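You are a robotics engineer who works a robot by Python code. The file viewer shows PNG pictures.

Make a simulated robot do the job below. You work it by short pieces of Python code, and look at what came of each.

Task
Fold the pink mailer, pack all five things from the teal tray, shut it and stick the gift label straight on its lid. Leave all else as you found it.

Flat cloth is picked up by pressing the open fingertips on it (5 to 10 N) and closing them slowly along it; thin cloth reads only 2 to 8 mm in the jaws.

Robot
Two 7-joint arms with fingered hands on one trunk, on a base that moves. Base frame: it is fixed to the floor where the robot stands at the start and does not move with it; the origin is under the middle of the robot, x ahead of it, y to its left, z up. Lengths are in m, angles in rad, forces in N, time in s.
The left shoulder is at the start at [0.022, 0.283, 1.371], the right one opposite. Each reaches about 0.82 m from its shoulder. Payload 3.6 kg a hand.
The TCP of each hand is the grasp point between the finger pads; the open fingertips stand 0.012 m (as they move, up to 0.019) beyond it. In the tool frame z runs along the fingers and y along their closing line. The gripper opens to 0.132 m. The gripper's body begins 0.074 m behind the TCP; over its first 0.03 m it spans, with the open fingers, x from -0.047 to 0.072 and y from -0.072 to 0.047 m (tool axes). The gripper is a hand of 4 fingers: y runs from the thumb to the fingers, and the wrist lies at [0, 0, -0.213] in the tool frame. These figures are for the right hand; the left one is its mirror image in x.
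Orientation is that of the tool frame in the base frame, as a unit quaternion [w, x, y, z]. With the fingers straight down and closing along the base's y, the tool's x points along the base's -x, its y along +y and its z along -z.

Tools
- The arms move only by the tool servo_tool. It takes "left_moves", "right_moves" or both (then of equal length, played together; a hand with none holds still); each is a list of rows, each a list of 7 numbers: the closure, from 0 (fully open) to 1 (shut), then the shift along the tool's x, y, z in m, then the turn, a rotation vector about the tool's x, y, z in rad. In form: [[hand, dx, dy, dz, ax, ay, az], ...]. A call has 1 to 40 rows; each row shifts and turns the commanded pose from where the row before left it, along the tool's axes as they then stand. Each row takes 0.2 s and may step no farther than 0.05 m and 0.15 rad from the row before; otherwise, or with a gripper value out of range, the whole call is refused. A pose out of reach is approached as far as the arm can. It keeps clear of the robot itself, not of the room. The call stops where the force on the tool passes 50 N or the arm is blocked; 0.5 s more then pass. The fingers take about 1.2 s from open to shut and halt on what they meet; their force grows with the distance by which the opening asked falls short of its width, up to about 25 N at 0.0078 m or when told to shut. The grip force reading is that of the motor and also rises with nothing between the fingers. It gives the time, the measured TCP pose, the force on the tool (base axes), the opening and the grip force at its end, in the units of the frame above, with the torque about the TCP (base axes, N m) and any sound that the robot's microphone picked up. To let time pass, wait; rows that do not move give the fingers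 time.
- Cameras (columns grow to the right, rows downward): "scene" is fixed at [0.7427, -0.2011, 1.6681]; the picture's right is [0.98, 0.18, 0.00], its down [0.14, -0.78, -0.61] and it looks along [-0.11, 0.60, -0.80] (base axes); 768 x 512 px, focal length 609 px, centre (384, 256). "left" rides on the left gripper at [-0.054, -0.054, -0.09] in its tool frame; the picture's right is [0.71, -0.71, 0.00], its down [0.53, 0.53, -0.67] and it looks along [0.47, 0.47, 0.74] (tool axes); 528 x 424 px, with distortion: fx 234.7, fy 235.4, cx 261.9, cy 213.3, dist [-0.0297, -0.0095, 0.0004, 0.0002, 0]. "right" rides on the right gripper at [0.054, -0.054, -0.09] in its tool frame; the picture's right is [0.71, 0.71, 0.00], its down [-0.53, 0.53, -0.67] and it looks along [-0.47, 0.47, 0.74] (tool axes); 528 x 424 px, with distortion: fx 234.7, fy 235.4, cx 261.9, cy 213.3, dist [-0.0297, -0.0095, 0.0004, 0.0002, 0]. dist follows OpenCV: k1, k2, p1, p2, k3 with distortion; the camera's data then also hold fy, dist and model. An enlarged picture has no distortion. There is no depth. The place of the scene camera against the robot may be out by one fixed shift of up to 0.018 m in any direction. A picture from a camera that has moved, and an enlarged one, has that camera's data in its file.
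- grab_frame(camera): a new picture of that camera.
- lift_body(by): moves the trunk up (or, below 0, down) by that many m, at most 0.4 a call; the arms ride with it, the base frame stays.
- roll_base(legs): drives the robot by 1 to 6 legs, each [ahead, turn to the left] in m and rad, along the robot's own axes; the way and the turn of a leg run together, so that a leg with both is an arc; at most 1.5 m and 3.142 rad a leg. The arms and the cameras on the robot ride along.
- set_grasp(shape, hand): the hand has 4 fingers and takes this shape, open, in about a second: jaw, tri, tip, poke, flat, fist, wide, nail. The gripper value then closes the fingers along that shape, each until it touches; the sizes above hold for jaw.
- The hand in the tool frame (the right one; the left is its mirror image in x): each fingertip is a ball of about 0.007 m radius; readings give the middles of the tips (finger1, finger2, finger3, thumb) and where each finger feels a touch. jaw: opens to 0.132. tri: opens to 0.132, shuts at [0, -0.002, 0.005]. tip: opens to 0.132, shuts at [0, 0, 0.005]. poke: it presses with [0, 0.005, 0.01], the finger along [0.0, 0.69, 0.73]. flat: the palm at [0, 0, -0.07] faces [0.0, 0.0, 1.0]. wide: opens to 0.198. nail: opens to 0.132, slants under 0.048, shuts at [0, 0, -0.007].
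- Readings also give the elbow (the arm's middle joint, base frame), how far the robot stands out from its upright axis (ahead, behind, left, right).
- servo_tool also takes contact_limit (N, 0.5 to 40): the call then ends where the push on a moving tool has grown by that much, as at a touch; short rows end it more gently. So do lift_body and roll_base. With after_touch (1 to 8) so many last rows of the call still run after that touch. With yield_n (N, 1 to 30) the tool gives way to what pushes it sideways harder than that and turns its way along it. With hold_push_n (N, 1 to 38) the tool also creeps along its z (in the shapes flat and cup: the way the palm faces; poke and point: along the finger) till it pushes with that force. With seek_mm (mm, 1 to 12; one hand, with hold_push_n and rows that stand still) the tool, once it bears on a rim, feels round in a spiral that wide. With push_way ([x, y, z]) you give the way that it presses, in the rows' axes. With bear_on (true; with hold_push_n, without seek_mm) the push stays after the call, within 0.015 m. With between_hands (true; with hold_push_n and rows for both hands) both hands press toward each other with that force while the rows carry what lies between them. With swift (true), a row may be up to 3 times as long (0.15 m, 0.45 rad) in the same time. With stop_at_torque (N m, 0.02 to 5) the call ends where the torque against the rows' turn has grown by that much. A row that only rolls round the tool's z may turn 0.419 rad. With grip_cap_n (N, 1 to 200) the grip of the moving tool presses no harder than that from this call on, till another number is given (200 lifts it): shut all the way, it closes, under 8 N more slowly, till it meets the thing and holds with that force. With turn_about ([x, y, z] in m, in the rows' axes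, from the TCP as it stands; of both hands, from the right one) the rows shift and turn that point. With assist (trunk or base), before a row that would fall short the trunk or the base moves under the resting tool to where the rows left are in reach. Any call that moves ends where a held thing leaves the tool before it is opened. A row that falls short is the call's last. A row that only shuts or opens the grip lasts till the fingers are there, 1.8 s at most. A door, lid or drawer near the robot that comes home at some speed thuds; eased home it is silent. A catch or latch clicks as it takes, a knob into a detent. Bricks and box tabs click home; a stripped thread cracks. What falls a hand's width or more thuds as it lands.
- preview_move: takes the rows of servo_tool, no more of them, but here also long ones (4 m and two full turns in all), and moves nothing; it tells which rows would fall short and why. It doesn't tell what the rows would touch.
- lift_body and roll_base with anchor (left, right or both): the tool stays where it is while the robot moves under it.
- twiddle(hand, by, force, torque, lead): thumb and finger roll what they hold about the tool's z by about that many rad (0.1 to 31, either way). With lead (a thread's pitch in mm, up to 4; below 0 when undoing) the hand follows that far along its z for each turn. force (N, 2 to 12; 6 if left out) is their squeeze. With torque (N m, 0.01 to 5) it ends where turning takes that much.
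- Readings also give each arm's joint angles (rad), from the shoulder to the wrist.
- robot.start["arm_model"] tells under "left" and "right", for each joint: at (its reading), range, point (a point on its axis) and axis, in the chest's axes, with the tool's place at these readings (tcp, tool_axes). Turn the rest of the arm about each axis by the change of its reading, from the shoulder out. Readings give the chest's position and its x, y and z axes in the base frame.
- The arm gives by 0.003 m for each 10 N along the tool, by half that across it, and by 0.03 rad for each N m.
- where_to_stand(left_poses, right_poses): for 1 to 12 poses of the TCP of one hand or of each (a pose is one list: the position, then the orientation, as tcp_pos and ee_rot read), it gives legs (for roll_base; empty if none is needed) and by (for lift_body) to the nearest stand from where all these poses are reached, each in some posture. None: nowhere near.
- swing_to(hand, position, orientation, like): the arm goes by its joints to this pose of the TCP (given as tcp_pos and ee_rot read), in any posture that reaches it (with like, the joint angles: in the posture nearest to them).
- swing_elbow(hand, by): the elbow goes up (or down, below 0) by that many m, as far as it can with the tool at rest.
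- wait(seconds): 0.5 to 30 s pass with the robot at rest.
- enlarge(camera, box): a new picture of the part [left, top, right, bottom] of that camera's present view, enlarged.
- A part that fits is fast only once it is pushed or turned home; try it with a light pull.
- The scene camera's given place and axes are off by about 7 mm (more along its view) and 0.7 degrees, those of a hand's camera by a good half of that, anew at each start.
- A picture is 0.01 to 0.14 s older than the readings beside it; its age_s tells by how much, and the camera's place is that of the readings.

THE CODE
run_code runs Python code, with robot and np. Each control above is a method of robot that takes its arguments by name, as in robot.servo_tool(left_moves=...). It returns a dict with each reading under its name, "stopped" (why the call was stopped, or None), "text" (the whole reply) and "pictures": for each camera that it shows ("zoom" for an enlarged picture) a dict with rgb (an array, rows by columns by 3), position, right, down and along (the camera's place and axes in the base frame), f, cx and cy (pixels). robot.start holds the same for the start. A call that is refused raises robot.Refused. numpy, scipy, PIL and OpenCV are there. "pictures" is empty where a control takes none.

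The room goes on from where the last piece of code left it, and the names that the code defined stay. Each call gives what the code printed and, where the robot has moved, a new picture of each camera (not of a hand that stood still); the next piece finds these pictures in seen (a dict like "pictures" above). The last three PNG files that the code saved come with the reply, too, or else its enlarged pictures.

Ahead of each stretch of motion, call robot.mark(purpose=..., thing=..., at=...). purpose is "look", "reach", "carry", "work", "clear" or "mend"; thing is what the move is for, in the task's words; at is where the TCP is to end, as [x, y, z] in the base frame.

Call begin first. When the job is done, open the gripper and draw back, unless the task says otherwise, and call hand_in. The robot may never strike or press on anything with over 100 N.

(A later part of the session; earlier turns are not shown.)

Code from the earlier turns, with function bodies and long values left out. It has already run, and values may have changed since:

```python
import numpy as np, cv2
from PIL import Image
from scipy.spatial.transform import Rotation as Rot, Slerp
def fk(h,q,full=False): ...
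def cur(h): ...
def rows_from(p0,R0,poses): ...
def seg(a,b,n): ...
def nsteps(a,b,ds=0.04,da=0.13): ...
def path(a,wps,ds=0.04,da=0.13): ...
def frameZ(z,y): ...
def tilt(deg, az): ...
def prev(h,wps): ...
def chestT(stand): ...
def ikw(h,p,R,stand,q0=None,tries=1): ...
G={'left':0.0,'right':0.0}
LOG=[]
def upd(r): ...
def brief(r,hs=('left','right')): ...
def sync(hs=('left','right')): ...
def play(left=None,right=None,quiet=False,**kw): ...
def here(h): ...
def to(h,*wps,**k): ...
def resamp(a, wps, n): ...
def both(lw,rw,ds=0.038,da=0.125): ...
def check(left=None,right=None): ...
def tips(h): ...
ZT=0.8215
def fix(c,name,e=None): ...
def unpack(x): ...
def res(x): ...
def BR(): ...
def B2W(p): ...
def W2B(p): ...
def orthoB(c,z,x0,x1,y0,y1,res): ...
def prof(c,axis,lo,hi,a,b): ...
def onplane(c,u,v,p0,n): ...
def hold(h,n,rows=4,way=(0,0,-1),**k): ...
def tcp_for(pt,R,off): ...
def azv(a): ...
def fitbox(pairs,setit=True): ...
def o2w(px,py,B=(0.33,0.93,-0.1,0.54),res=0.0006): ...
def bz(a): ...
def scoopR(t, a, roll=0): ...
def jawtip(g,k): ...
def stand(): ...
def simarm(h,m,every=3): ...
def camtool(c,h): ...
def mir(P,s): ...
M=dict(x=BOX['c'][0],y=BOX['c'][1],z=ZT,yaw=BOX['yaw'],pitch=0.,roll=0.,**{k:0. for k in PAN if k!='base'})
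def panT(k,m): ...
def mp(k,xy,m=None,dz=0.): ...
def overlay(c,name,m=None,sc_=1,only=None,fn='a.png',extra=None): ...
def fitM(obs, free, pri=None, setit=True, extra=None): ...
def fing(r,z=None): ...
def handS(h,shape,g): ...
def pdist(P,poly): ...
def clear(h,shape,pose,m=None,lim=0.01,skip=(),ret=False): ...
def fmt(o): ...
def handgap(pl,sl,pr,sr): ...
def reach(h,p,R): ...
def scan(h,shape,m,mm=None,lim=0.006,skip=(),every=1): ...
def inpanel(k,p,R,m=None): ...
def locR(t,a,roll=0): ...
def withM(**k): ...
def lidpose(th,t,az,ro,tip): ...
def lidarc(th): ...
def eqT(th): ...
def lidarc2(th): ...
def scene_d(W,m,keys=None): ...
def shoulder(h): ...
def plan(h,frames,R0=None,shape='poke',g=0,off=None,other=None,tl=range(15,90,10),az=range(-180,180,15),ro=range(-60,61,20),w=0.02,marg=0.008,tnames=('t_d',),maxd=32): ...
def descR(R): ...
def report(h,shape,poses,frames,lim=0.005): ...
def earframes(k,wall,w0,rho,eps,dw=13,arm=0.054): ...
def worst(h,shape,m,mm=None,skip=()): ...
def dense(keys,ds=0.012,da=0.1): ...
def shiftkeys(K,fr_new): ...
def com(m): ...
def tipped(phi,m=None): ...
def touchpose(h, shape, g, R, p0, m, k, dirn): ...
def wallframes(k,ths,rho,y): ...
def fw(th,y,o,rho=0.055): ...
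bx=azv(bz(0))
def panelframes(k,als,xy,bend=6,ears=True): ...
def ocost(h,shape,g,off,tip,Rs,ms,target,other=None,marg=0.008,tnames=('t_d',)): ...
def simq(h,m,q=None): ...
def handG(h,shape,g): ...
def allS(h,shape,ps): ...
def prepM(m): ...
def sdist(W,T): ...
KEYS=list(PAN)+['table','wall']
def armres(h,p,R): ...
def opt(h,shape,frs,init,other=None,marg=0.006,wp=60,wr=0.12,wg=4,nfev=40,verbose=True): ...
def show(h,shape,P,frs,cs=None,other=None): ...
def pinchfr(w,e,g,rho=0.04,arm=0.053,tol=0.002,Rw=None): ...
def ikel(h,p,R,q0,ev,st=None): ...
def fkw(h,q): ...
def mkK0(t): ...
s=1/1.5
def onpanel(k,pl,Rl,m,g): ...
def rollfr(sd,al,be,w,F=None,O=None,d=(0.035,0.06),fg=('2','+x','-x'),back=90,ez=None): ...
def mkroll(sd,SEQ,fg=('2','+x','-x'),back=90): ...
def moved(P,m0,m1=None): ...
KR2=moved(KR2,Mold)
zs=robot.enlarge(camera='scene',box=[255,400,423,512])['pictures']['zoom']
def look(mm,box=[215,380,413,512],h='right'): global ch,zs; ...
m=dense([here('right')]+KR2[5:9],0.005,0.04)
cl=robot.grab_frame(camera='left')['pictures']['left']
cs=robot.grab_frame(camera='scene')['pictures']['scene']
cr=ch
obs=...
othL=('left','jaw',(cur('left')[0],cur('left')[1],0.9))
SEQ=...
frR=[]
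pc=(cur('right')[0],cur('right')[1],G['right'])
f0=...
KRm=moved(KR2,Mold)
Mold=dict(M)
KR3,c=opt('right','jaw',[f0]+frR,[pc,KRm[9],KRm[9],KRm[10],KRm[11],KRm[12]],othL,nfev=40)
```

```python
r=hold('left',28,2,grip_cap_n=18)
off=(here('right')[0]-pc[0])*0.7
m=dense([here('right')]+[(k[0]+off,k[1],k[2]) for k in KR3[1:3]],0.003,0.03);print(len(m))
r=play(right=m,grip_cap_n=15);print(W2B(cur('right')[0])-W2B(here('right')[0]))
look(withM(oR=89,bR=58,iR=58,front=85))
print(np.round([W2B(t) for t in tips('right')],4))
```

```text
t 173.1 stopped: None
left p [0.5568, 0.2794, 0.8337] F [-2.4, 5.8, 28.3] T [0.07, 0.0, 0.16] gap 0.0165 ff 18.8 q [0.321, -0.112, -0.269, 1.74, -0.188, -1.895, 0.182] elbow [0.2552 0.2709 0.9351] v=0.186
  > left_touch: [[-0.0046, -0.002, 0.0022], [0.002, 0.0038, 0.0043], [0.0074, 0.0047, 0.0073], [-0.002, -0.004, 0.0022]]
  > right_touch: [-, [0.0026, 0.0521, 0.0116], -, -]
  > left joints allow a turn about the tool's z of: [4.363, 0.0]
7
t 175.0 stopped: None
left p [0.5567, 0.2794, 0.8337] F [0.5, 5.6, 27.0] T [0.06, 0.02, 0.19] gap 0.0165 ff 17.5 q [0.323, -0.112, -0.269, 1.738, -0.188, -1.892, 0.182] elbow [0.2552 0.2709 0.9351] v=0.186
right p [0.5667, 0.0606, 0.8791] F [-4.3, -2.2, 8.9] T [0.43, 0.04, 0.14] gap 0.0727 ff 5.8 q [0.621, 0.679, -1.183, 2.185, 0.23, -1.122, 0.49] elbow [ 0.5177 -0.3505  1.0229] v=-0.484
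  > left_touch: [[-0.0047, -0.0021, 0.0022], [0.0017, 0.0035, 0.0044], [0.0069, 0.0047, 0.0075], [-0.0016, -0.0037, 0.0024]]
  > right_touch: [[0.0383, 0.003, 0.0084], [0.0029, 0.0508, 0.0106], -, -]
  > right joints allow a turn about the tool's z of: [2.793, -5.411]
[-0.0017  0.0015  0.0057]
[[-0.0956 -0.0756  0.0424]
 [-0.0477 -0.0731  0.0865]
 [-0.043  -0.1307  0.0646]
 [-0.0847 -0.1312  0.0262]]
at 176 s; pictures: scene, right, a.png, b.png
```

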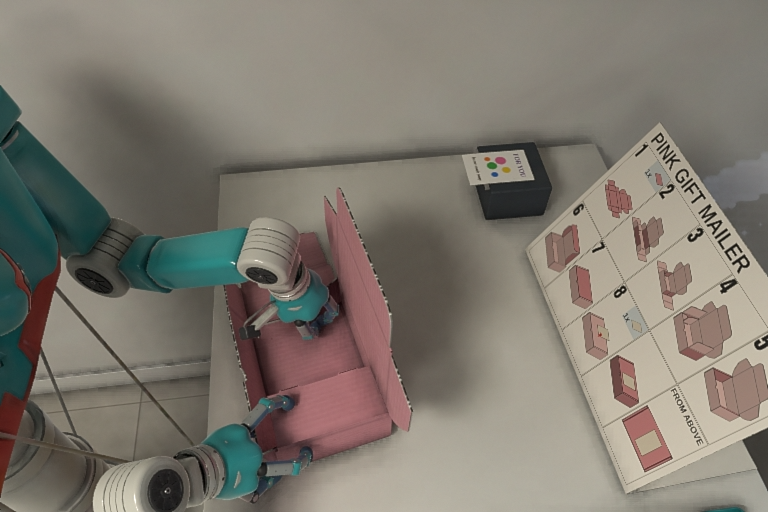

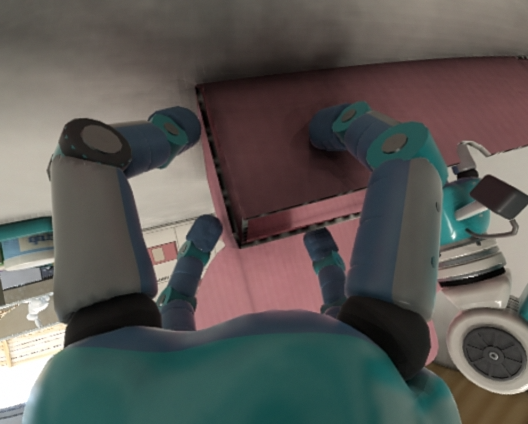

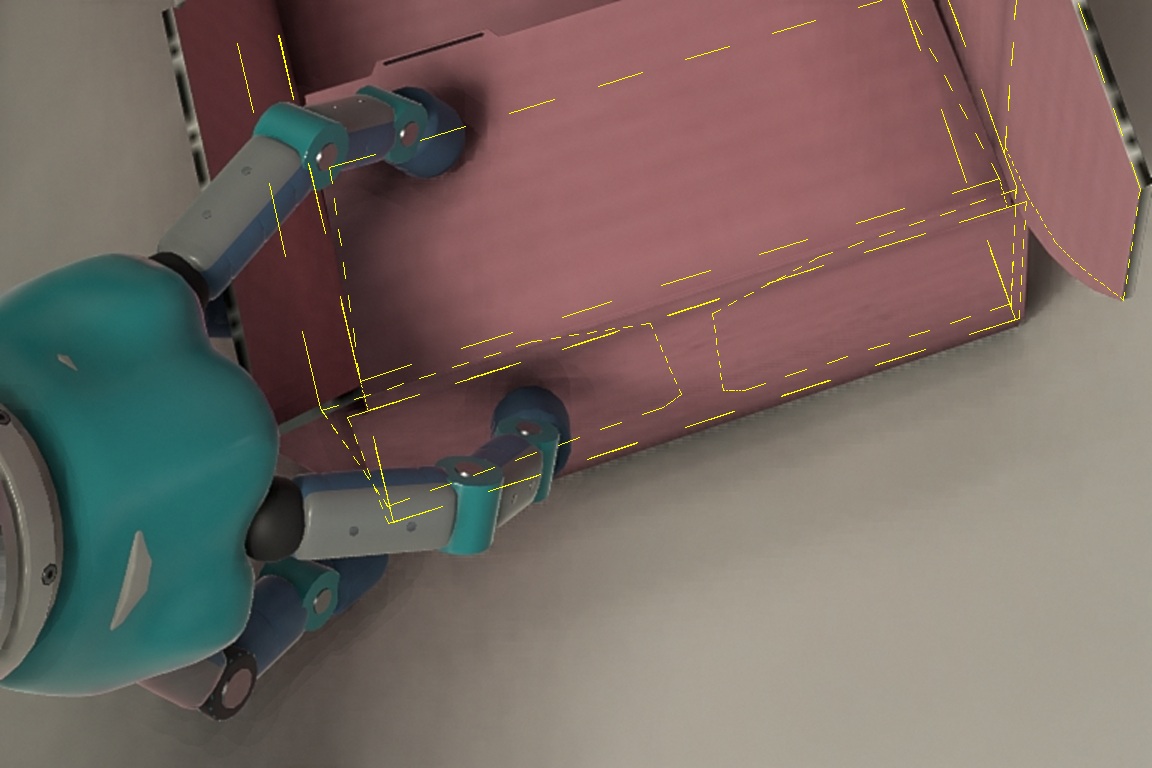

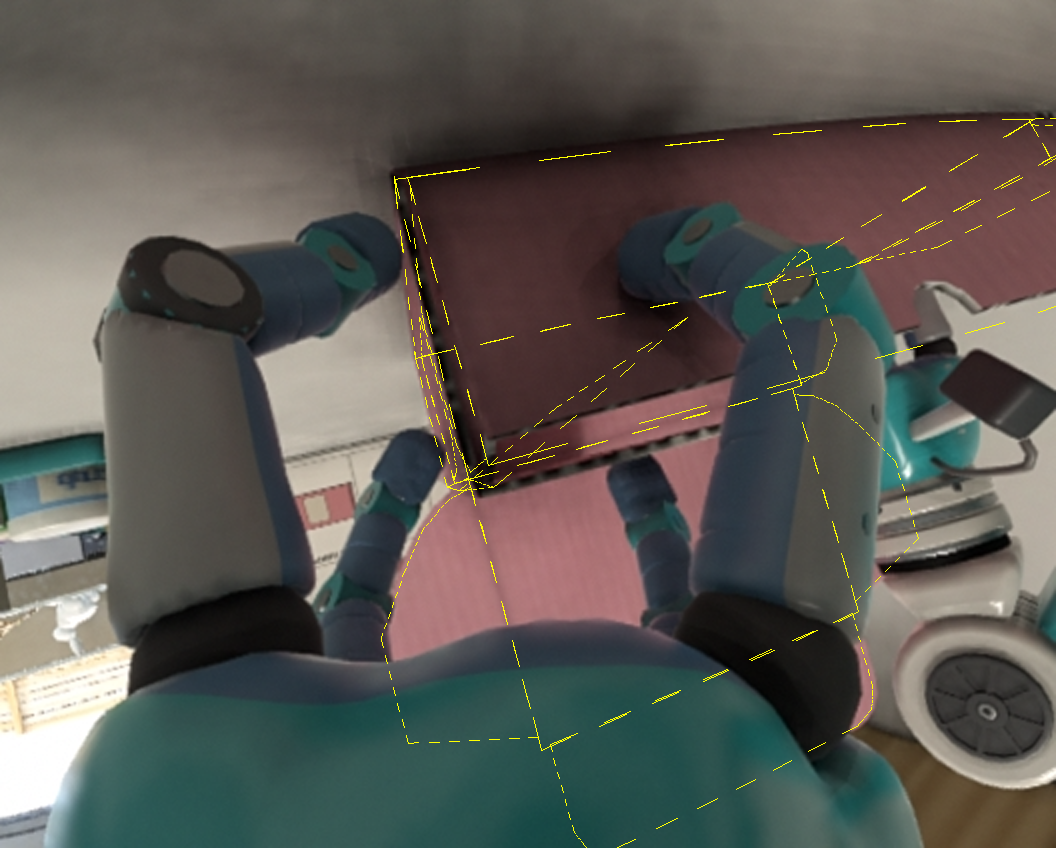

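```python
for L_ in LOG[-7:]:
    print(L_.get('time'),L_.get('right_fingertips'),L_.get('right_finger_gap'),L_.get('right_finger_force'))
print(G, descR(cur('right')[1]),descR(here('right')[1]),np.degrees(Rot.from_matrix(cur('right')[1]@here('right')[1].T).as_rotvec()))
print(LOG[-1]['text'])
Image.fromarray(cv2.resize(robot.enlarge(camera='right',box=[190,170,330,283])['pictures']['zoom']['rgb'],None,fx=1.5,fy=1.5)).save('a.png')
```

```text
164.9 [[0.0648, 0.0005, 0.007], [0.0001, 0.0696, 0.0041], [-0.0646, -0.0004, 0.0066], [-0.0003, -0.0639, 0.0048]] 0.1143 0.0
165.8 [[0.0648, 0.0005, 0.007], [0.0006, 0.0641, 0.0044], [-0.0646, -0.0004, 0.0066], [0.0003, -0.0649, 0.0046]] 0.1162 0.1
167.2 [[0.0648, 0.0005, 0.007], [0.0006, 0.0641, 0.0044], [-0.0646, -0.0004, 0.0066], [-0.0001, -0.064, 0.0049]] 0.1158 0.1
169.1 [[0.0696, 0.0003, 0.0055], [0.0, 0.072, 0.0049], [-0.0699, -0.0003, 0.0055], [-0.0006, -0.0701, 0.005]] 0.125 0.0
172.1 [[0.0406, -0.0001, 0.0053], [0.0001, 0.0411, 0.0033], [-0.0354, -0.0006, 0.0045], [-0.0003, -0.0368, 0.0041]] 0.0645 0.2
173.1 [[0.0503, 0.0001, 0.0049], [-0.0005, 0.0524, 0.0044], [-0.0502, 0.0, 0.0047], [0.0, -0.0496, 0.0055]] 0.088 0.1
175.0 [[0.0417, -0.0003, 0.0053], [-0.0003, 0.0495, 0.0049], [-0.0376, 0.0003, 0.0046], [0.0001, -0.042, 0.0056]] 0.0727 5.8
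{'left': np.float64(1.0), 'right': np.float64(0.5943665047462116)} (45, 27, 22) (44, 26, 23) [1.0185 0.1174 0.4082]
time: 175.0
left_tcp_pos: [0.5567, 0.2794, 0.8337]
left_ee_rot: [0.014, 0.643, 0.758, 0.112]
left_ft_force: [0.5, 5.6, 27.0]
left_still pressing with: 28
left_torque: [0.06, 0.02, 0.19]
left_finger_gap: 0.0165
left_finger_force: 17.5
left_shape: jaw
left_fingertips: [[-0.0074, 0.0012, 0.0027], [0.0, 0.0066, 0.0008], [0.01, -0.0001, 0.0018], [-0.0004, -0.0074, 0.0007]]
left_touch: [[-0.0047, -0.0021, 0.0022], [0.0017, 0.0035, 0.0044], [0.0069, 0.0047, 0.0075], [-0.0016, -0.0037, 0.0024]]
left_joint angles: [0.323, -0.112, -0.269, 1.738, -0.188, -1.892, 0.182]
left_elbow: [0.2552, 0.2709, 0.9351]
right_tcp_pos: [0.5667, 0.0606, 0.8791]
right_ee_rot: [0.179, 0.09, 0.92, 0.337]
right_ft_force: [-4.3, -2.2, 8.9]
right_torque: [0.43, 0.04, 0.14]
right_finger_gap: 0.0727
right_finger_force: 5.8
right_shape: jaw
right_fingertips: [[0.0417, -0.0003, 0.0053], [-0.0003, 0.0495, 0.0049], [-0.0376, 0.0003, 0.0046], [0.0001, -0.042, 0.0056]]
right_touch: [[0.0383, 0.003, 0.0084], [0.0029, 0.0508, 0.0106], -, -]
right_joint angles: [0.621, 0.679, -1.183, 2.185, 0.23, -1.122, 0.49]
right_elbow: [0.5177, -0.3505, 1.0229]
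right joints allow a turn about the tool's z of: [2.793, -5.411]
trunk travel left (down, up): [-0.496, 0.18]
robot x, y, heading: [0.1912, 0.0074, 0.288]
stands out: [0.475, 0.26, 0.347, 0.503]
chest position: [0.1862, 0.0072, 1.2192]
chest axes: [[0.9584, 0.2852, -0.0086], [-0.2852, 0.9585, 0.0001], [0.0083, 0.0023, 1.0]]
at 178 s; pictures: a.png
```

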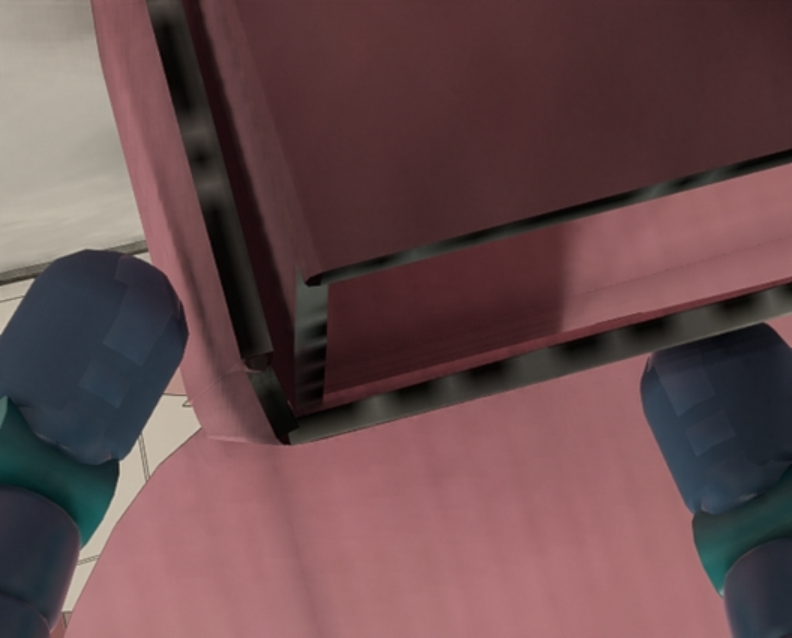

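```python
r=upd(robot.wait(seconds=0.5));brief(r,('right',));print(r['right_fingertips'],r.get('right_mean force'),r.get('left_mean force'))
print(np.round([W2B(t) for t in tips('right')],4))
look(withM(oR=88,bR=22,iR=73,front=74))
```

```text
t 180.8 stopped: None
right p [0.5668, 0.0606, 0.879] F [-3.2, -1.5, 8.5] T [0.4, -0.02, 0.16] gap 0.0726 ff 5.0 q [0.621, 0.679, -1.185, 2.185, 0.227, -1.122, 0.49] elbow [ 0.5177 -0.3505  1.0229] v=-0.484
  > left_touch: [[-0.005, -0.0014, 0.0022], [0.0021, 0.0038, 0.0045], [0.007, 0.0042, 0.0079], [-0.0017, -0.004, 0.002]]
  > right_touch: [[0.0384, 0.0029, 0.0066], [0.0034, 0.0505, 0.0111], -, -]
[[0.0417, -0.0003, 0.0053], [-0.0003, 0.0495, 0.0049], [-0.0376, 0.0003, 0.0046], [0.0001, -0.042, 0.0056]] [-4.46, -1.84, 8.11] [0.51, 5.91, 26.8]
[[-0.0955 -0.0757  0.0423]
 [-0.0476 -0.0732  0.0864]
 [-0.043  -0.1307  0.0646]
 [-0.0846 -0.1313  0.0261]]
at 182 s; pictures: scene, a.png, b.png
```

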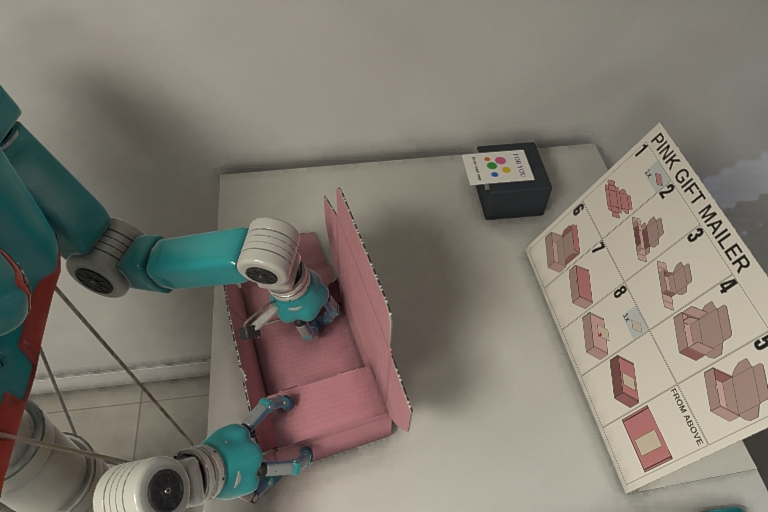

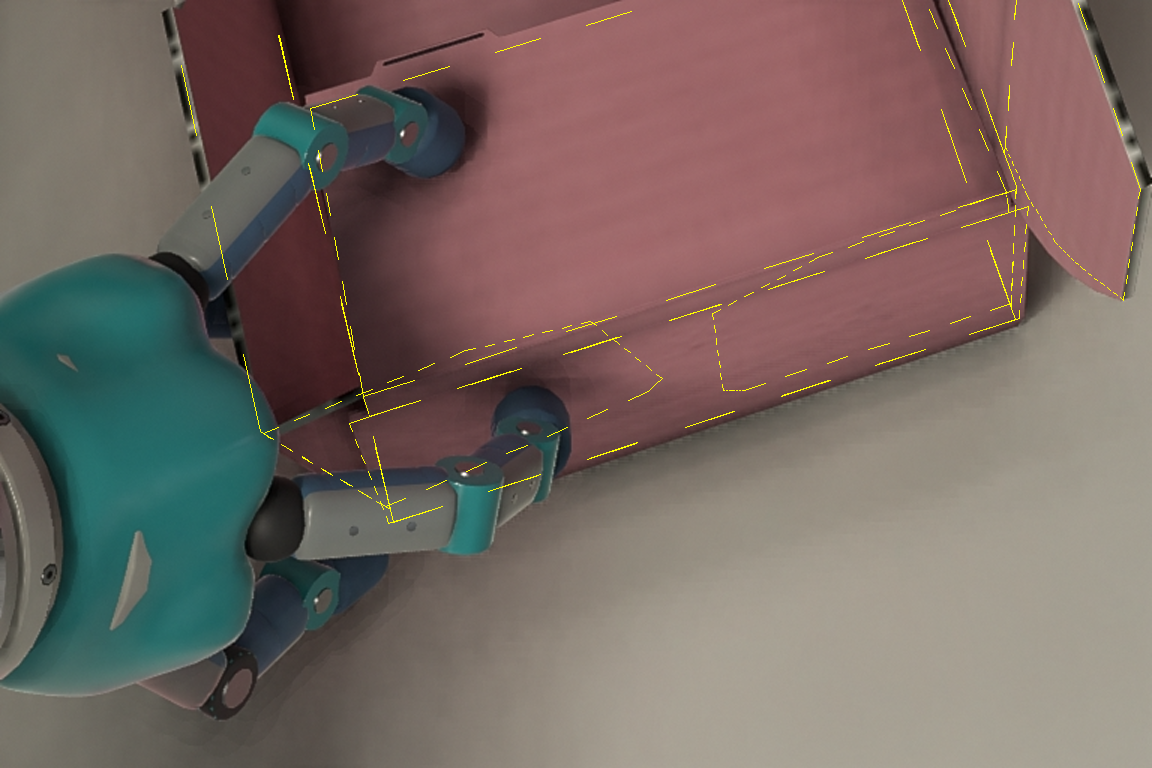

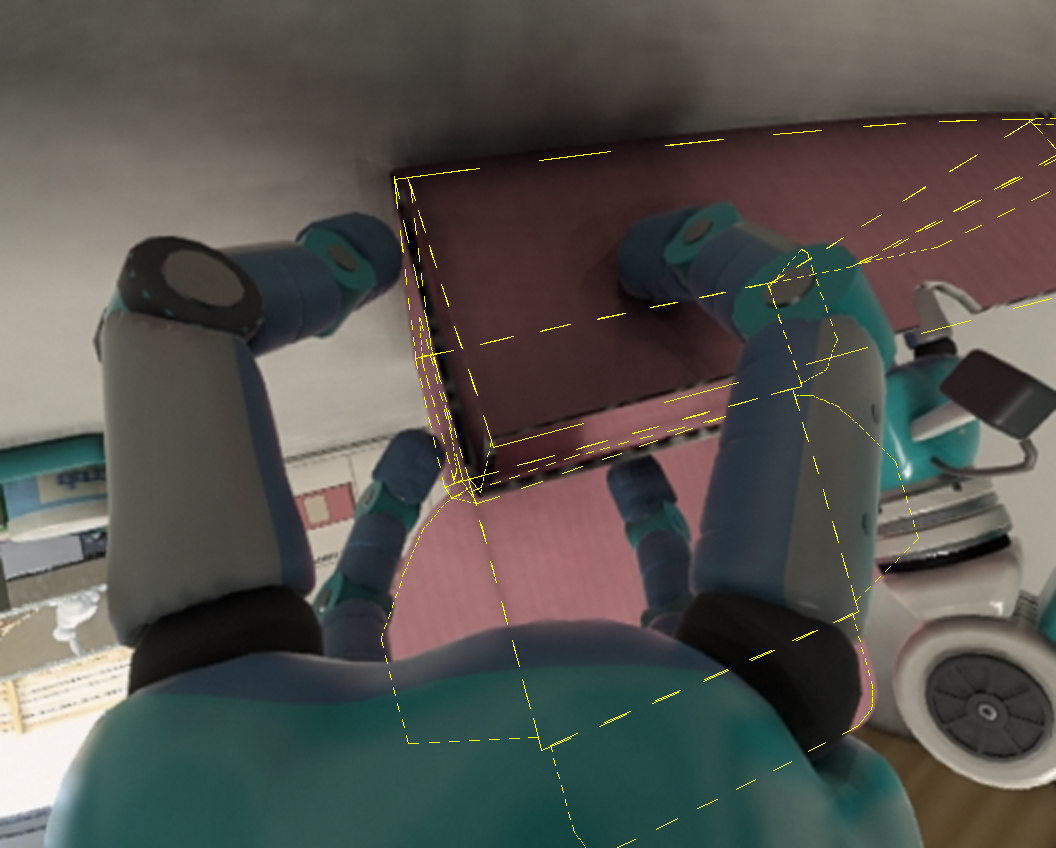

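```python
M.update(oR=88.5,bR=22,iR=72,front=74)
def rf2(sd,al,b,i_,w,F,O,g,d=(0.034,0.058),xI=(-0.056,0.03),fg=('2','+x','-x'),zF=(0.042,0.062)):
    f=rollfr(sd,al,b+i_,w,F,O,d=d,fg=fg);f['m'].update({'b'+sd:b,'i'+sd:i_})
    f['touch']=[t if t[1]!='front' else (t[0],t[1],t[2],(-0.0765-zF[1],-0.103),(-0.0765-zF[0],0.103),t[5]) for t in f['touch']]
    f['touch']=[t if t[1][0]!='i' else (t[0],t[1],t[2],(xI[0],t[3][1]),(xI[1],t[4][1])) for t in f['touch']]
    f['fn']=lambda ps,W,f:[max(ZT+0.013-W[:,2].min(),0)*800,(ps[2]-g)*300 if g is not None else 0]
    return f
pc=(cur('right')[0],cur('right')[1],0.5)
f0=dict(m=dict(M),ignore=KEYS,fn=lambda ps,W,f:list((ps[0]-pc[0])*5000)+list(Rot.from_matrix(ps[1]@pc[1].T).as_rotvec()*500)+[(ps[2]-pc[2])*500])
frR=[rf2('R',88,18,62,75,(0,0),(0,0.006),0.5),rf2('R',88,16,58,82,(0,0),(0,0.008),0.5),rf2('R',88,16,60,89,(0,0),(0,0.008),0.5),rf2('R',89,25,72,89,(0,0),(0,0.002),0.5),rf2('R',89,35,82,88,(0,0),(0,0),0.5),rf2('R',89,45,88,87,(0,0.004),(0,0),0.5,zF=(0.03,0.06))]
KR4,c=opt('right','jaw',[f0]+frR,[pc]*5+[KR3[2],KR3[3]],othL,nfev=40);print(c)
```

```text
0 c0.0 (45, 27, 23) [-0.071 -0.106  0.058] g0.50  | 2_d/iR:-7 +x_d/front:-4 -x_d/oR:1 t_d/oR:2 t_d/feR:3 -x_d/bR:4 (np.float64(0.103), 'cam', '2_d')
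1 c5.0 (56, 49, 6) [-0.073 -0.113  0.065] g0.50  2@iR(-59,-233,-10) +x@front(-140,-86,-10) -x@oR(-38,-187,-13) | 2_d/iR:-1 +x_d/front:-1 t_d/oR:0 -x_d/oR:2 t_d/feR:3 (np.float64(0.115), 'cam', '2_d')
2 c2.3 (60, 54, 5) [-0.064 -0.115  0.066] g0.50  2@iR(-52,-233,-10) +x@front(-140,-89,-11) -x@oR(-27,-187,-12) | t_d/oR:-2 2_d/iR:-0 +x_d/front:-0 -x_d/oR:1 t_d/feR:3 -x_d/bR:3 (np.float64(0.119), 'cam', '2_d')
3 c0.6 (57, 55, 3) [-0.056 -0.114  0.067] g0.50  2@iR(-43,-233,-10) +x@front(-139,-89,-11) -x@oR(-20,-187,-11) | t_d/oR:-1 2_d/iR:-0 +x_d/front:-0 -x_d/oR:1 -x_d/bR:3 t_d/feR:3 (np.float64(0.119), 'cam', '+x_d')
4 c0.1 (48, 51, 8) [-0.056 -0.111  0.059] g0.50  2@iR(-41,-234,-11) +x@front(-129,-86,-11) -x@oR(-20,-181,-11) | -x_d/oR:-0 2_d/iR:-0 +x_d/front:-0 t_d/oR:2 (np.float64(0.112), 'cam', '2_d')
5 c0.0 (42, 52, 9) [-0.056 -0.113  0.05 ] g0.50  2@iR(-40,-234,-11) +x@front(-119,-89,-11) -x@oR(-19,-171,-11) | -x_d/oR:-0 2_d/iR:-0 +x_d/front:-0 (np.float64(0.112), 'cam', '2_d')
6 c0.0 (36, 54, 9) [-0.056 -0.114  0.04 ] g0.50  2@iR(-40,-238,-11) +x@front(-110,-92,-12) -x@oR(-18,-161,-11) | -x_d/oR:0 2_d/iR:0 +x_d/front:1 -x_d/feR:4 (np.float64(0.111), 'cam', '2_d')
18.93045568482144
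at 182 s; pictures: none, as the robot has not moved
```

```python
g_=0.40;pc=(cur('right')[0],cur('right')[1],g_)
dd=(0.034,0.06)
frR=[rf2('R',88,18,62,76,(0,0),(0,0.012),g_,dd),rf2('R',88,17,61,83,(0,0),(0,0.012),g_,dd),rf2('R',88,17,63,89,(0,0),(0,0.012),g_,dd),rf2('R',89,25,72,89,(0,0),(0,0.003),g_,dd),rf2('R',89,35,80,88,(0,0),(0,0),g_,dd,zF=(0.036,0.06)),rf2('R',89,42,86,87,(0,0.002),(0,0),g_,dd,zF=(0.028,0.06))]
KR4,c=opt('right','jaw',[f0]+frR,[pc]+[(k[0],k[1],g_) for k in KR4[1:]],othL,nfev=40);print(c)
```

```text
0 c0.0 (45, 27, 23) [-0.071 -0.106  0.058] g0.40  | 2_d/iR:-3 +x_d/front:0 (np.float64(0.1), 'cam', '2_d')
1 c0.1 (49, 42, 6) [-0.07  -0.115  0.064] g0.40  2@iR(-48,-236,-11) +x@front(-138,-79,-11) -x@oR(-33,-186,-23) | 2_d/iR:-0 +x_d/front:-0 (np.float64(0.114), 'cam', '+x_d')
2 c0.0 (49, 47, 4) [-0.061 -0.116  0.066] g0.40  2@iR(-40,-236,-11) +x@front(-139,-82,-11) -x@oR(-23,-186,-22) | 2_d/iR:-0 +x_d/front:-0 (np.float64(0.114), 'cam', '+x_d')
3 c0.0 (47, 50, 3) [-0.053 -0.115  0.066] g0.40  2@iR(-32,-238,-11) +x@front(-138,-83,-11) -x@oR(-13,-186,-19) | 2_d/iR:-0 +x_d/front:0 (np.float64(0.114), 'cam', '+x_d')
4 c0.0 (41, 52, 6) [-0.05  -0.111  0.058] g0.40  2@iR(-30,-241,-11) +x@front(-128,-82,-11) -x@oR(-9,-178,-14) | 2_d/iR:-0 +x_d/front:0 -x_d/oR:3 (np.float64(0.108), 'cam', '2_d')
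5 c0.0 (35, 53, 9) [-0.049 -0.11   0.047] g0.40  2@iR(-30,-245,-11) +x@front(-116,-84,-11) -x@oR(-7,-168,-11) | +x_d/front:0 2_d/iR:0 -x_d/oR:0 (np.float64(0.104), 'cam', '2_d')
6 c0.0 (28, 53, 11) [-0.049 -0.111  0.039] g0.40  2@iR(-30,-249,-11) +x@front(-108,-88,-12) -x@oR(-6,-160,-11) | -x_d/oR:0 2_d/iR:0 +x_d/front:1 -x_d/feR:4 (np.float64(0.103), 'cam', '2_d')
7.152904995773239
at 182 s; pictures: none, as the robot has not moved
```

```python
m=dense([here('right')]+[(k[0]+0.001*bx,k[1],k[2]) for k in KR4[1:4]],0.004,0.06);print(len(m))
scan('right','jaw',m[:5],withM(bR=18,iR=64),lim=0.002)
robot.mark(purpose='mend',thing='pink mailer: stand the front wall up so its ear goes under the right wall',at=[float(x) for x in KR4[3][0]])
r=play(right=m);print(W2B(cur('right')[0])-W2B(here('right')[0]),r['right_fingertips'])
look(withM(oR=88,bR=17,iR=63,front=89))
print(np.round([W2B(t) for t in tips('right')],4))
```

```text
11
0 2_d/iR:-9 +x_d/front:-8 t_d/oR:0 -x_d/oR:1
1 2_d/iR:-9 +x_d/front:-7 t_d/oR:2
2 2_d/iR:-9 +x_d/front:-5
3 +x_d/front:-4 2_d/iR:-4
4 +x_d/front:-3 2_d/iR:2
t 184.9 stopped: None
left p [0.5568, 0.2793, 0.8336] F [-1.3, 5.0, 26.7] T [0.07, 0.05, 0.1] gap 0.0165 ff 18.4 q [0.323, -0.112, -0.269, 1.74, -0.188, -1.895, 0.182] elbow [0.2552 0.2709 0.9351] v=0.186
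right p [0.5888, 0.0619, 0.8898] F [-1.7, -0.4, -0.4] T [-0.04, -0.02, 0.08] gap 0.0795 ff 0.0 q [0.754, 0.838, -1.197, 2.065, 0.691, -0.705, 0.328] elbow [ 0.5467 -0.3762  1.0729] v=-0.517
  > left_touch: [[-0.0051, -0.0015, 0.0021], [0.0024, 0.0031, 0.0047], [0.0073, 0.0032, 0.0061], [-0.002, -0.004, 0.0017]]
  > right_touch: [[0.0438, 0.0022, 0.0074], -, -, -]
  > right joints allow a turn about the tool's z of: [3.84, -5.585]
[ 0.0007 -0.0005  0.0021] [[0.0481, 0.0008, 0.0049], [-0.0004, 0.0464, 0.005], [-0.0468, 0.0007, 0.005], [0.0007, -0.0458, 0.0055]]
[[-0.0861 -0.0828  0.0633]
 [-0.03   -0.0874  0.0988]
 [-0.0118 -0.1416  0.0676]
 [-0.0672 -0.1378  0.0311]]
at 185 s; pictures: scene, right, a.png, b.png
```

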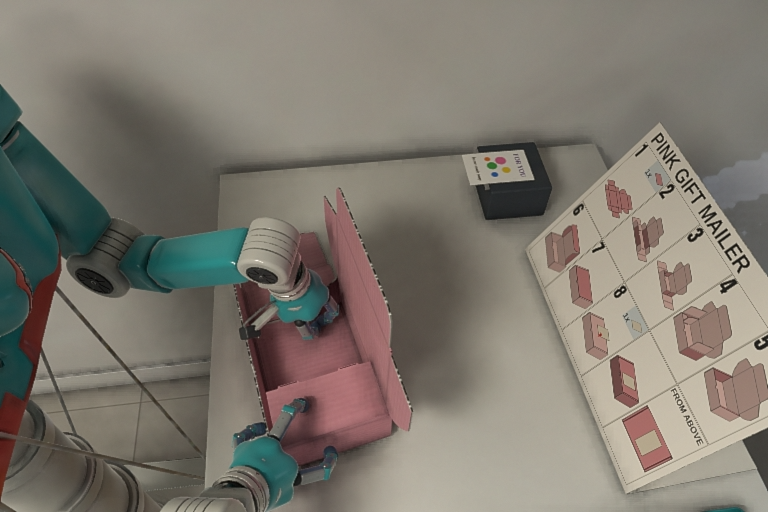

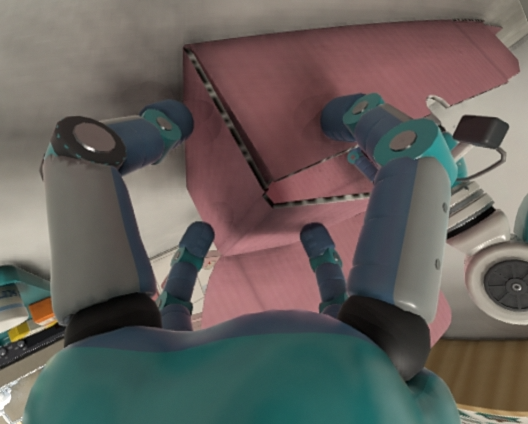

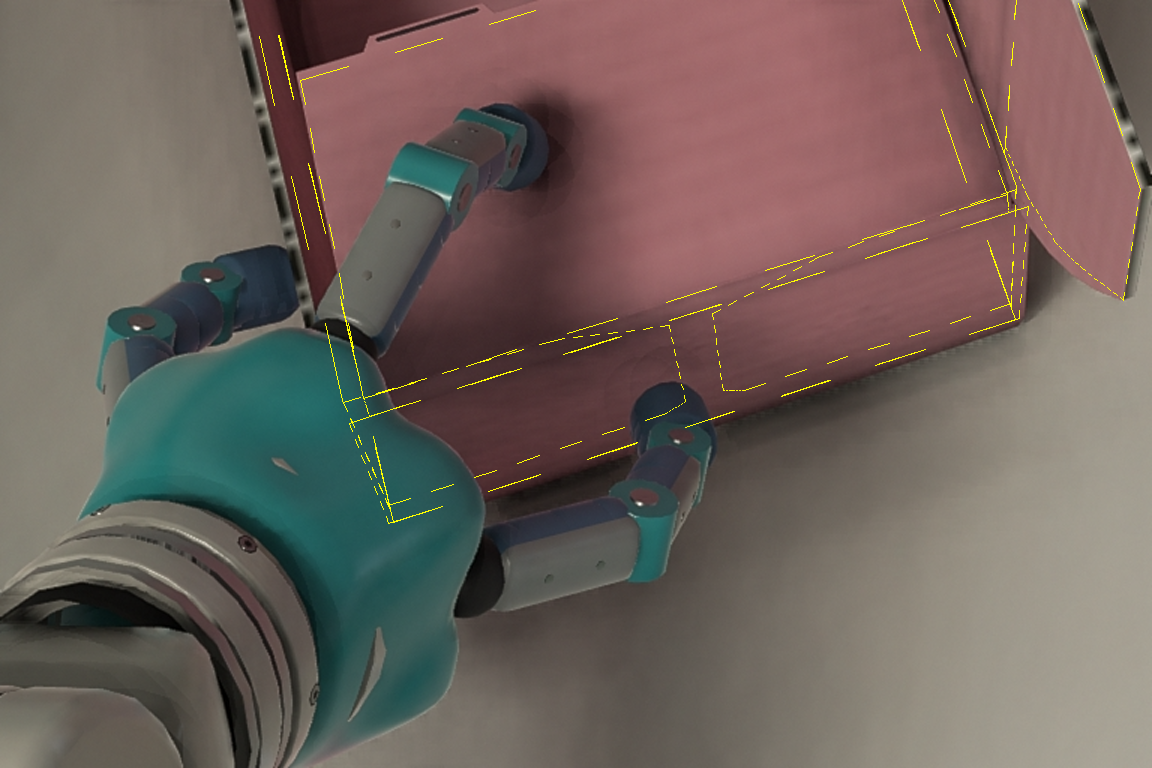

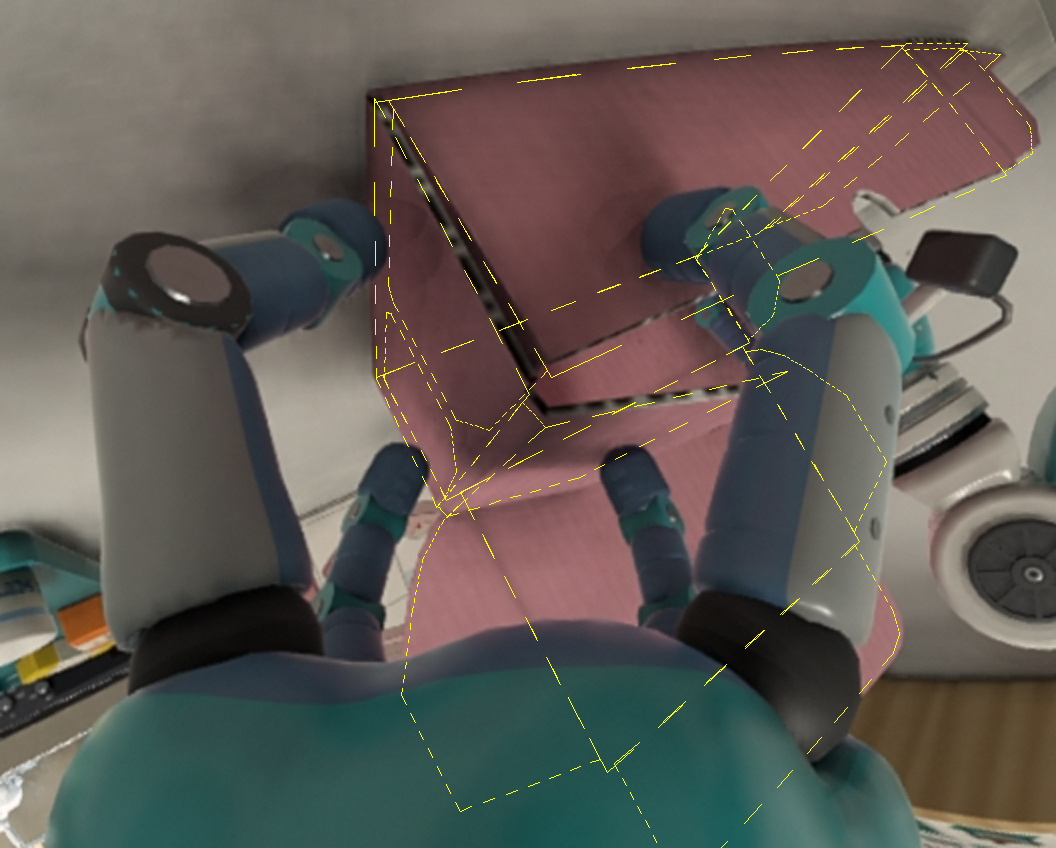

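```python
m=dense([here('right')]+[(k[0]+0.002*bx-[0,0,0.002],k[1],k[2]) for k in KR4[4:7]],0.004,0.05);print(len(m))
robot.mark(purpose='work',thing='pink mailer: roll the right inner wall over the ears',at=[float(x) for x in KR4[-1][0]])
r=play(right=m);print(W2B(cur('right')[0])-W2B(here('right')[0]),r['right_fingertips'])
look(withM(oR=89,bR=42,iR=86,front=87))
print(np.round([W2B(t) for t in tips('right')],4))
```

```text
9
t 187.2 stopped: None
left p [0.5568, 0.2793, 0.8337] F [-1.0, 4.9, 27.7] T [0.08, 0.0, 0.13] gap 0.0165 ff 17.8 q [0.323, -0.112, -0.269, 1.742, -0.188, -1.897, 0.182] elbow [0.2538 0.2707 0.9303] v=0.186
right p [0.59, 0.0688, 0.8618] F [-2.0, -0.5, 3.4] T [0.12, 0.04, 0.03] gap 0.0793 ff 0.0 q [1.021, 0.728, -1.375, 1.92, 0.96, -0.918, 0.159] elbow [ 0.5892 -0.3145  1.1114] v=-0.471
  > left_touch: [[-0.0055, -0.0021, 0.0015], [0.0025, 0.0031, 0.0035], [0.0068, 0.0045, 0.0064], [-0.0018, -0.004, 0.0017]]
  > right_touch: [[0.0422, 0.002, 0.0061], [-0.0016, 0.0425, 0.0079], -, -]
  > right joints allow a turn about the tool's z of: [3.84, -5.585]
[0.0003 0.0012 0.0034] [[0.0475, -0.0003, 0.0052], [-0.0004, 0.0464, 0.005], [-0.0468, 0.0007, 0.005], [0.0007, -0.0458, 0.0055]]
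[[-0.0871 -0.0864  0.0314]
 [-0.0275 -0.0715  0.0577]
 [-0.0038 -0.1297  0.0403]
 [-0.063  -0.1445  0.0139]]
at 187 s; pictures: scene, right, a.png, b.png
```

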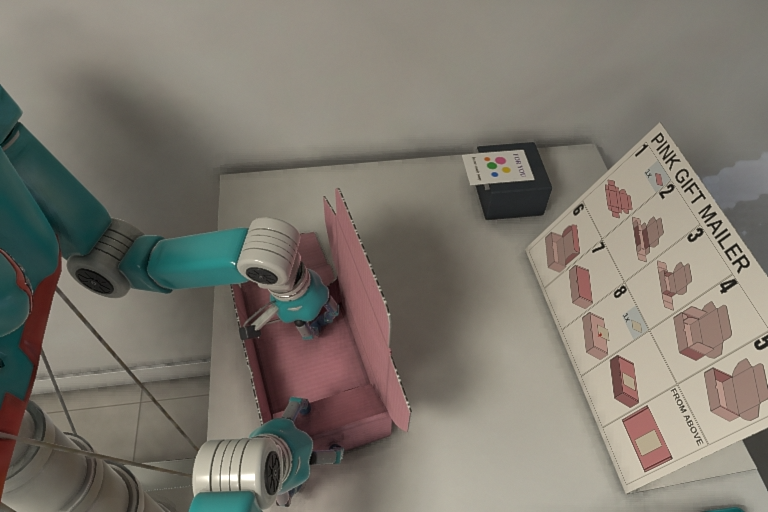

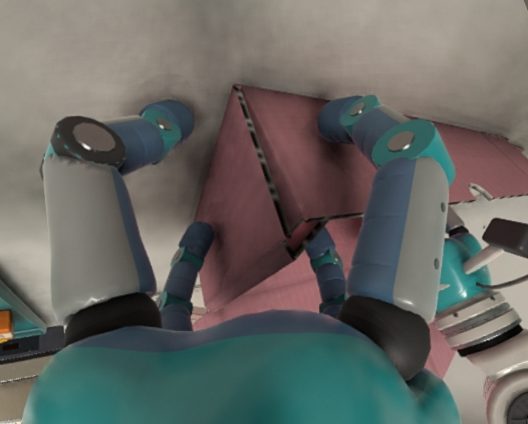

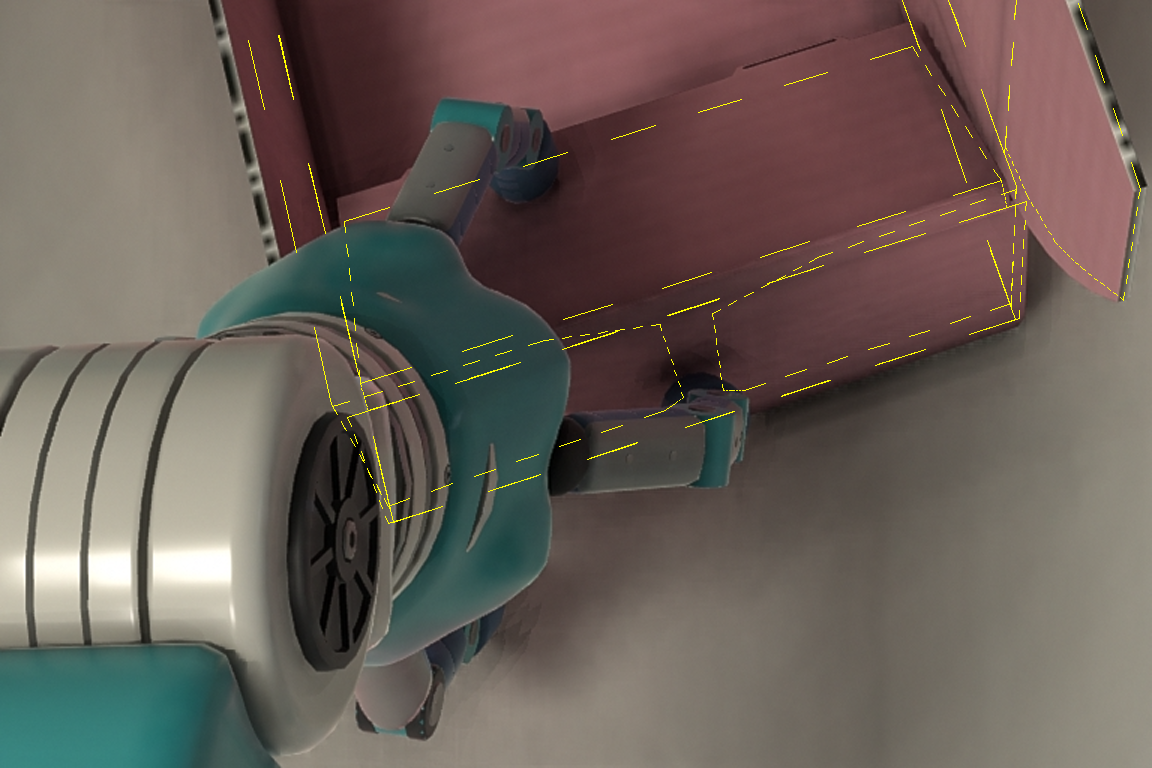

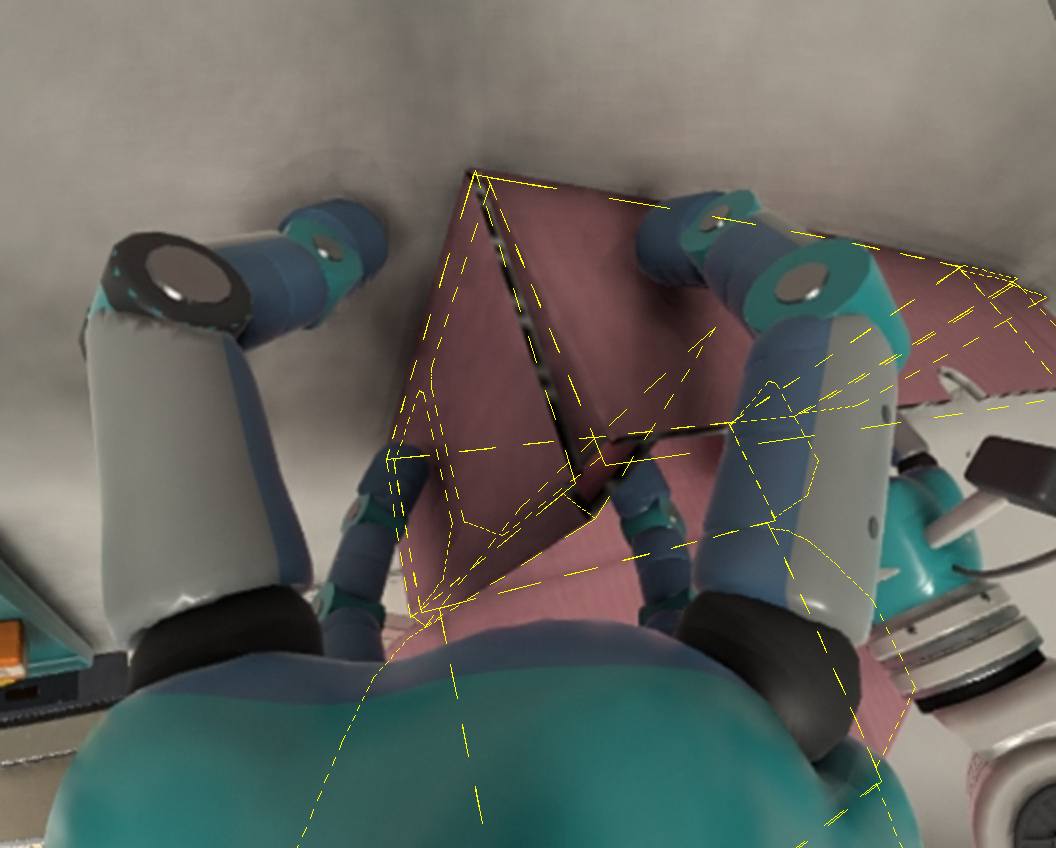

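```python
M.update(oR=89,bR=40,iR=84,front=82)
pc=(cur('right')[0],cur('right')[1],0.40)
def rf3(sd,al,b,i_,w,F,d,xI,fg=('2','+x','-x'),zO=0.028):
    f=rf2(sd,al,b,i_,w,F,(0,0),None,d,xI,fg,zF=(0.03,0.06));sy=1 if sd=='L' else -1;ys=sorted([sy*(0.1202+zO),sy*0.186])
    f['touch']=[t if t[1][0]!='o' else (t[0],t[1],t[2],(t[3][0],ys[0]),(t[4][0],ys[1]),t[5]) for t in f['touch']];return f
frR=[rf3('R',89,50,88,85,(-0.002,0),(0.038,0.055),(-0.056,0)),rf3('R',89,63,90,87,(-0.002,0),(0.036,0.05),(-0.056,0)),rf3('R',89,77,90,87,(-0.002,0.002),(0.034,0.05),(-0.056,0)),rf3('R',89,88,90,87,(-0.002,0.003),(0.034,0.05),(-0.056,0))]
KR5,c=opt('right','jaw',[f0]+frR,[pc,KR3[3],KR3[4],KR3[5],KR3[5]],othL,nfev=40);print(c)
```

```text
0 c0.0 (29, 53, 11) [-0.047 -0.11   0.04 ] g0.40  | +x_d/front:-9 2_d/iR:-7 2_m/iR:-6 +x_m/front:-1 -x_d/oR:-1 +x_p/front:1 (np.float64(0.103), 'cam', '2_d')
1 c0.0 (28, 54, 6) [-0.055 -0.112  0.038] g0.50  2@iR(-36,-244,-11) +x@front(-109,-90,-10) -x@oR(-18,-156,-11) | +x_d/front:-1 2_d/iR:-0 -x_d/oR:-0 -x_d/feR:4 (np.float64(0.108), 'cam', '2_m')
2 c0.0 (27, 55, 2) [-0.061 -0.115  0.036] g0.61  2@iR(-44,-239,-11) +x@front(-108,-95,-10) -x@oR(-32,-152,-11) | +x_d/front:-1 -x_d/oR:0 2_d/iR:0 -x_d/feR:4 (np.float64(0.115), 'cam', '2_m')
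3 c0.0 (26, 56, -3) [-0.067 -0.117  0.034] g0.71  2@iR(-51,-237,-11) +x@front(-108,-99,-10) -x@oR(-44,-150,-11) | +x_d/front:-1 -x_d/oR:0 2_d/iR:0 -x_d/feR:4 (np.float64(0.121), 'cam', '2_m')
4 c0.6 (26, 57, -7) [-0.071 -0.119  0.033] g0.79  2@iR(-57,-236,-11) +x@front(-107,-103,-9) -x@oR(-53,-148,-11) | +x_d/front:-2 -x_d/oR:0 2_d/iR:0 t_d/oR:3 2_m/iR:3 -x_d/feR:4 (np.float64(0.126), 'cam', '2_m')
2.6154856944582066
at 187 s; pictures: none, as the robot has not moved
```

```python
frR=[]
for (b,i_,d,xi,t) in [(50,88,(0.04,0.052),-0.031,25),(63,90,(0.038,0.048),-0.035,21),(77,90,(0.036,0.046),-0.039,17),(88,90,(0.036,0.044),-0.042,14)]:
    f=rf3('R',89,b,i_,87,None,d,(xi-0.002,xi+0.002));f['ignore']=['front','feR','beR'];Rw=scoopR(t,52,np.interp(t,[14,29],[-7,10]))
    f['fn']=lambda ps,W,f,Rw=Rw:list(np.degrees(Rot.from_matrix(ps[1]@Rw.T).as_rotvec())*0.4);frR.append(f)
KR5,c=opt('right','jaw',[f0]+frR,KR5,othL,nfev=40);print(c)
m=dense([here('right')]+[(k[0],k[1],k[2]+0.03) for k in KR5[1:4]],0.002,0.025);print(len(m))
r=play(right=m,grip_cap_n=10);print(W2B(cur('right')[0])-W2B(here('right')[0]),r['right_fingertips'])
look(withM(oR=89,bR=77,iR=90,front=87))
print(np.round([W2B(t) for t in tips('right')],4))
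```

```text
0 c0.0 (29, 53, 11) [-0.047 -0.11   0.04 ] g0.40  | +x_d/front:-9 2_d/iR:-7 2_m/iR:-6 +x_m/front:-1 -x_d/oR:-1 +x_p/front:1 (np.float64(0.103), 'cam', '2_d')
1 c0.0 (25, 52, 6) [-0.052 -0.111  0.038] g0.50  2@iR(-31,-246,-11) -x@oR(-16,-156,-11) | +x_d/front:-4 2_d/iR:-0 -x_d/oR:-0 -x_d/feR:4 (np.float64(0.108), 'cam', '2_m')
2 c0.0 (21, 52, 1) [-0.057 -0.112  0.034] g0.61  2@iR(-37,-244,-11) -x@oR(-29,-151,-11) | +x_d/front:-6 2_d/iR:-0 -x_d/oR:-0 +x_d/iR:3 -x_d/feR:4 (np.float64(0.112), 'cam', '2_m')
3 c1.2 (17, 52, -5) [-0.06  -0.114  0.033] g0.71  2@iR(-42,-243,-11) -x@oR(-40,-148,-11) | +x_d/front:-9 -x_d/oR:0 2_d/iR:0 t_d/oR:1 +x_d/iR:2 +x_m/front:3 -x_d/feR:4 (np.float64(0.118), 'cam', '2_m')
4 c1.3 (14, 52, -8) [-0.06  -0.117  0.033] g0.80  2@iR(-44,-240,-11) -x@oR(-45,-148,-11) | +x_d/front:-9 +x_m/front:-3 t_d/oR:-1 -x_d/oR:0 2_d/iR:0 +x_d/iR:2 t_d/feR:3 -x_d/feR:4 (np.float64(0.121), 'cam', '+x_m')
5.647851527410415
15
t 190.7 stopped: None
left p [0.5568, 0.2793, 0.8337] F [-0.6, 4.2, 28.6] T [0.06, 0.07, 0.14] gap 0.0165 ff 18.3 q [0.323, -0.112, -0.269, 1.742, -0.188, -1.897, 0.182] elbow [0.2538 0.2707 0.9303] v=0.186
right p [0.5799, 0.0595, 0.8559] F [-3.4, -0.8, 3.1] T [0.01, -0.03, 0.16] gap 0.0465 ff 10.2 q [1.054, 0.637, -1.354, 1.876, 1.037, -1.162, 0.431] elbow [ 0.5934 -0.2864  1.1111] v=-0.445
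  > left_touch: [[-0.005, -0.0022, 0.0019], [0.0018, 0.004, 0.004], [0.0071, 0.0036, 0.0061], [-0.0022, -0.0037, 0.0007]]
  > right_touch: [[0.0283, 0.0033, 0.0045], [-0.0029, 0.0216, 0.0044], [-0.0207, 0.004, 0.0071], [0.0045, -0.0181, 0.0032]]
  > right joints allow a turn about the tool's z of: [3.491, -5.585]
[0.0002 0.0007 0.0018] [[0.0303, 0.0, 0.0043], [0.0004, 0.0249, 0.0036], [-0.0237, -0.0001, 0.0031], [-0.0003, -0.0219, 0.0022]]
[[-0.0817 -0.0922  0.0309]
 [-0.0436 -0.0949  0.0382]
 [-0.042  -0.1289  0.0309]
 [-0.0736 -0.1287  0.0259]]
at 191 s; pictures: scene, right, a.png, b.png
```

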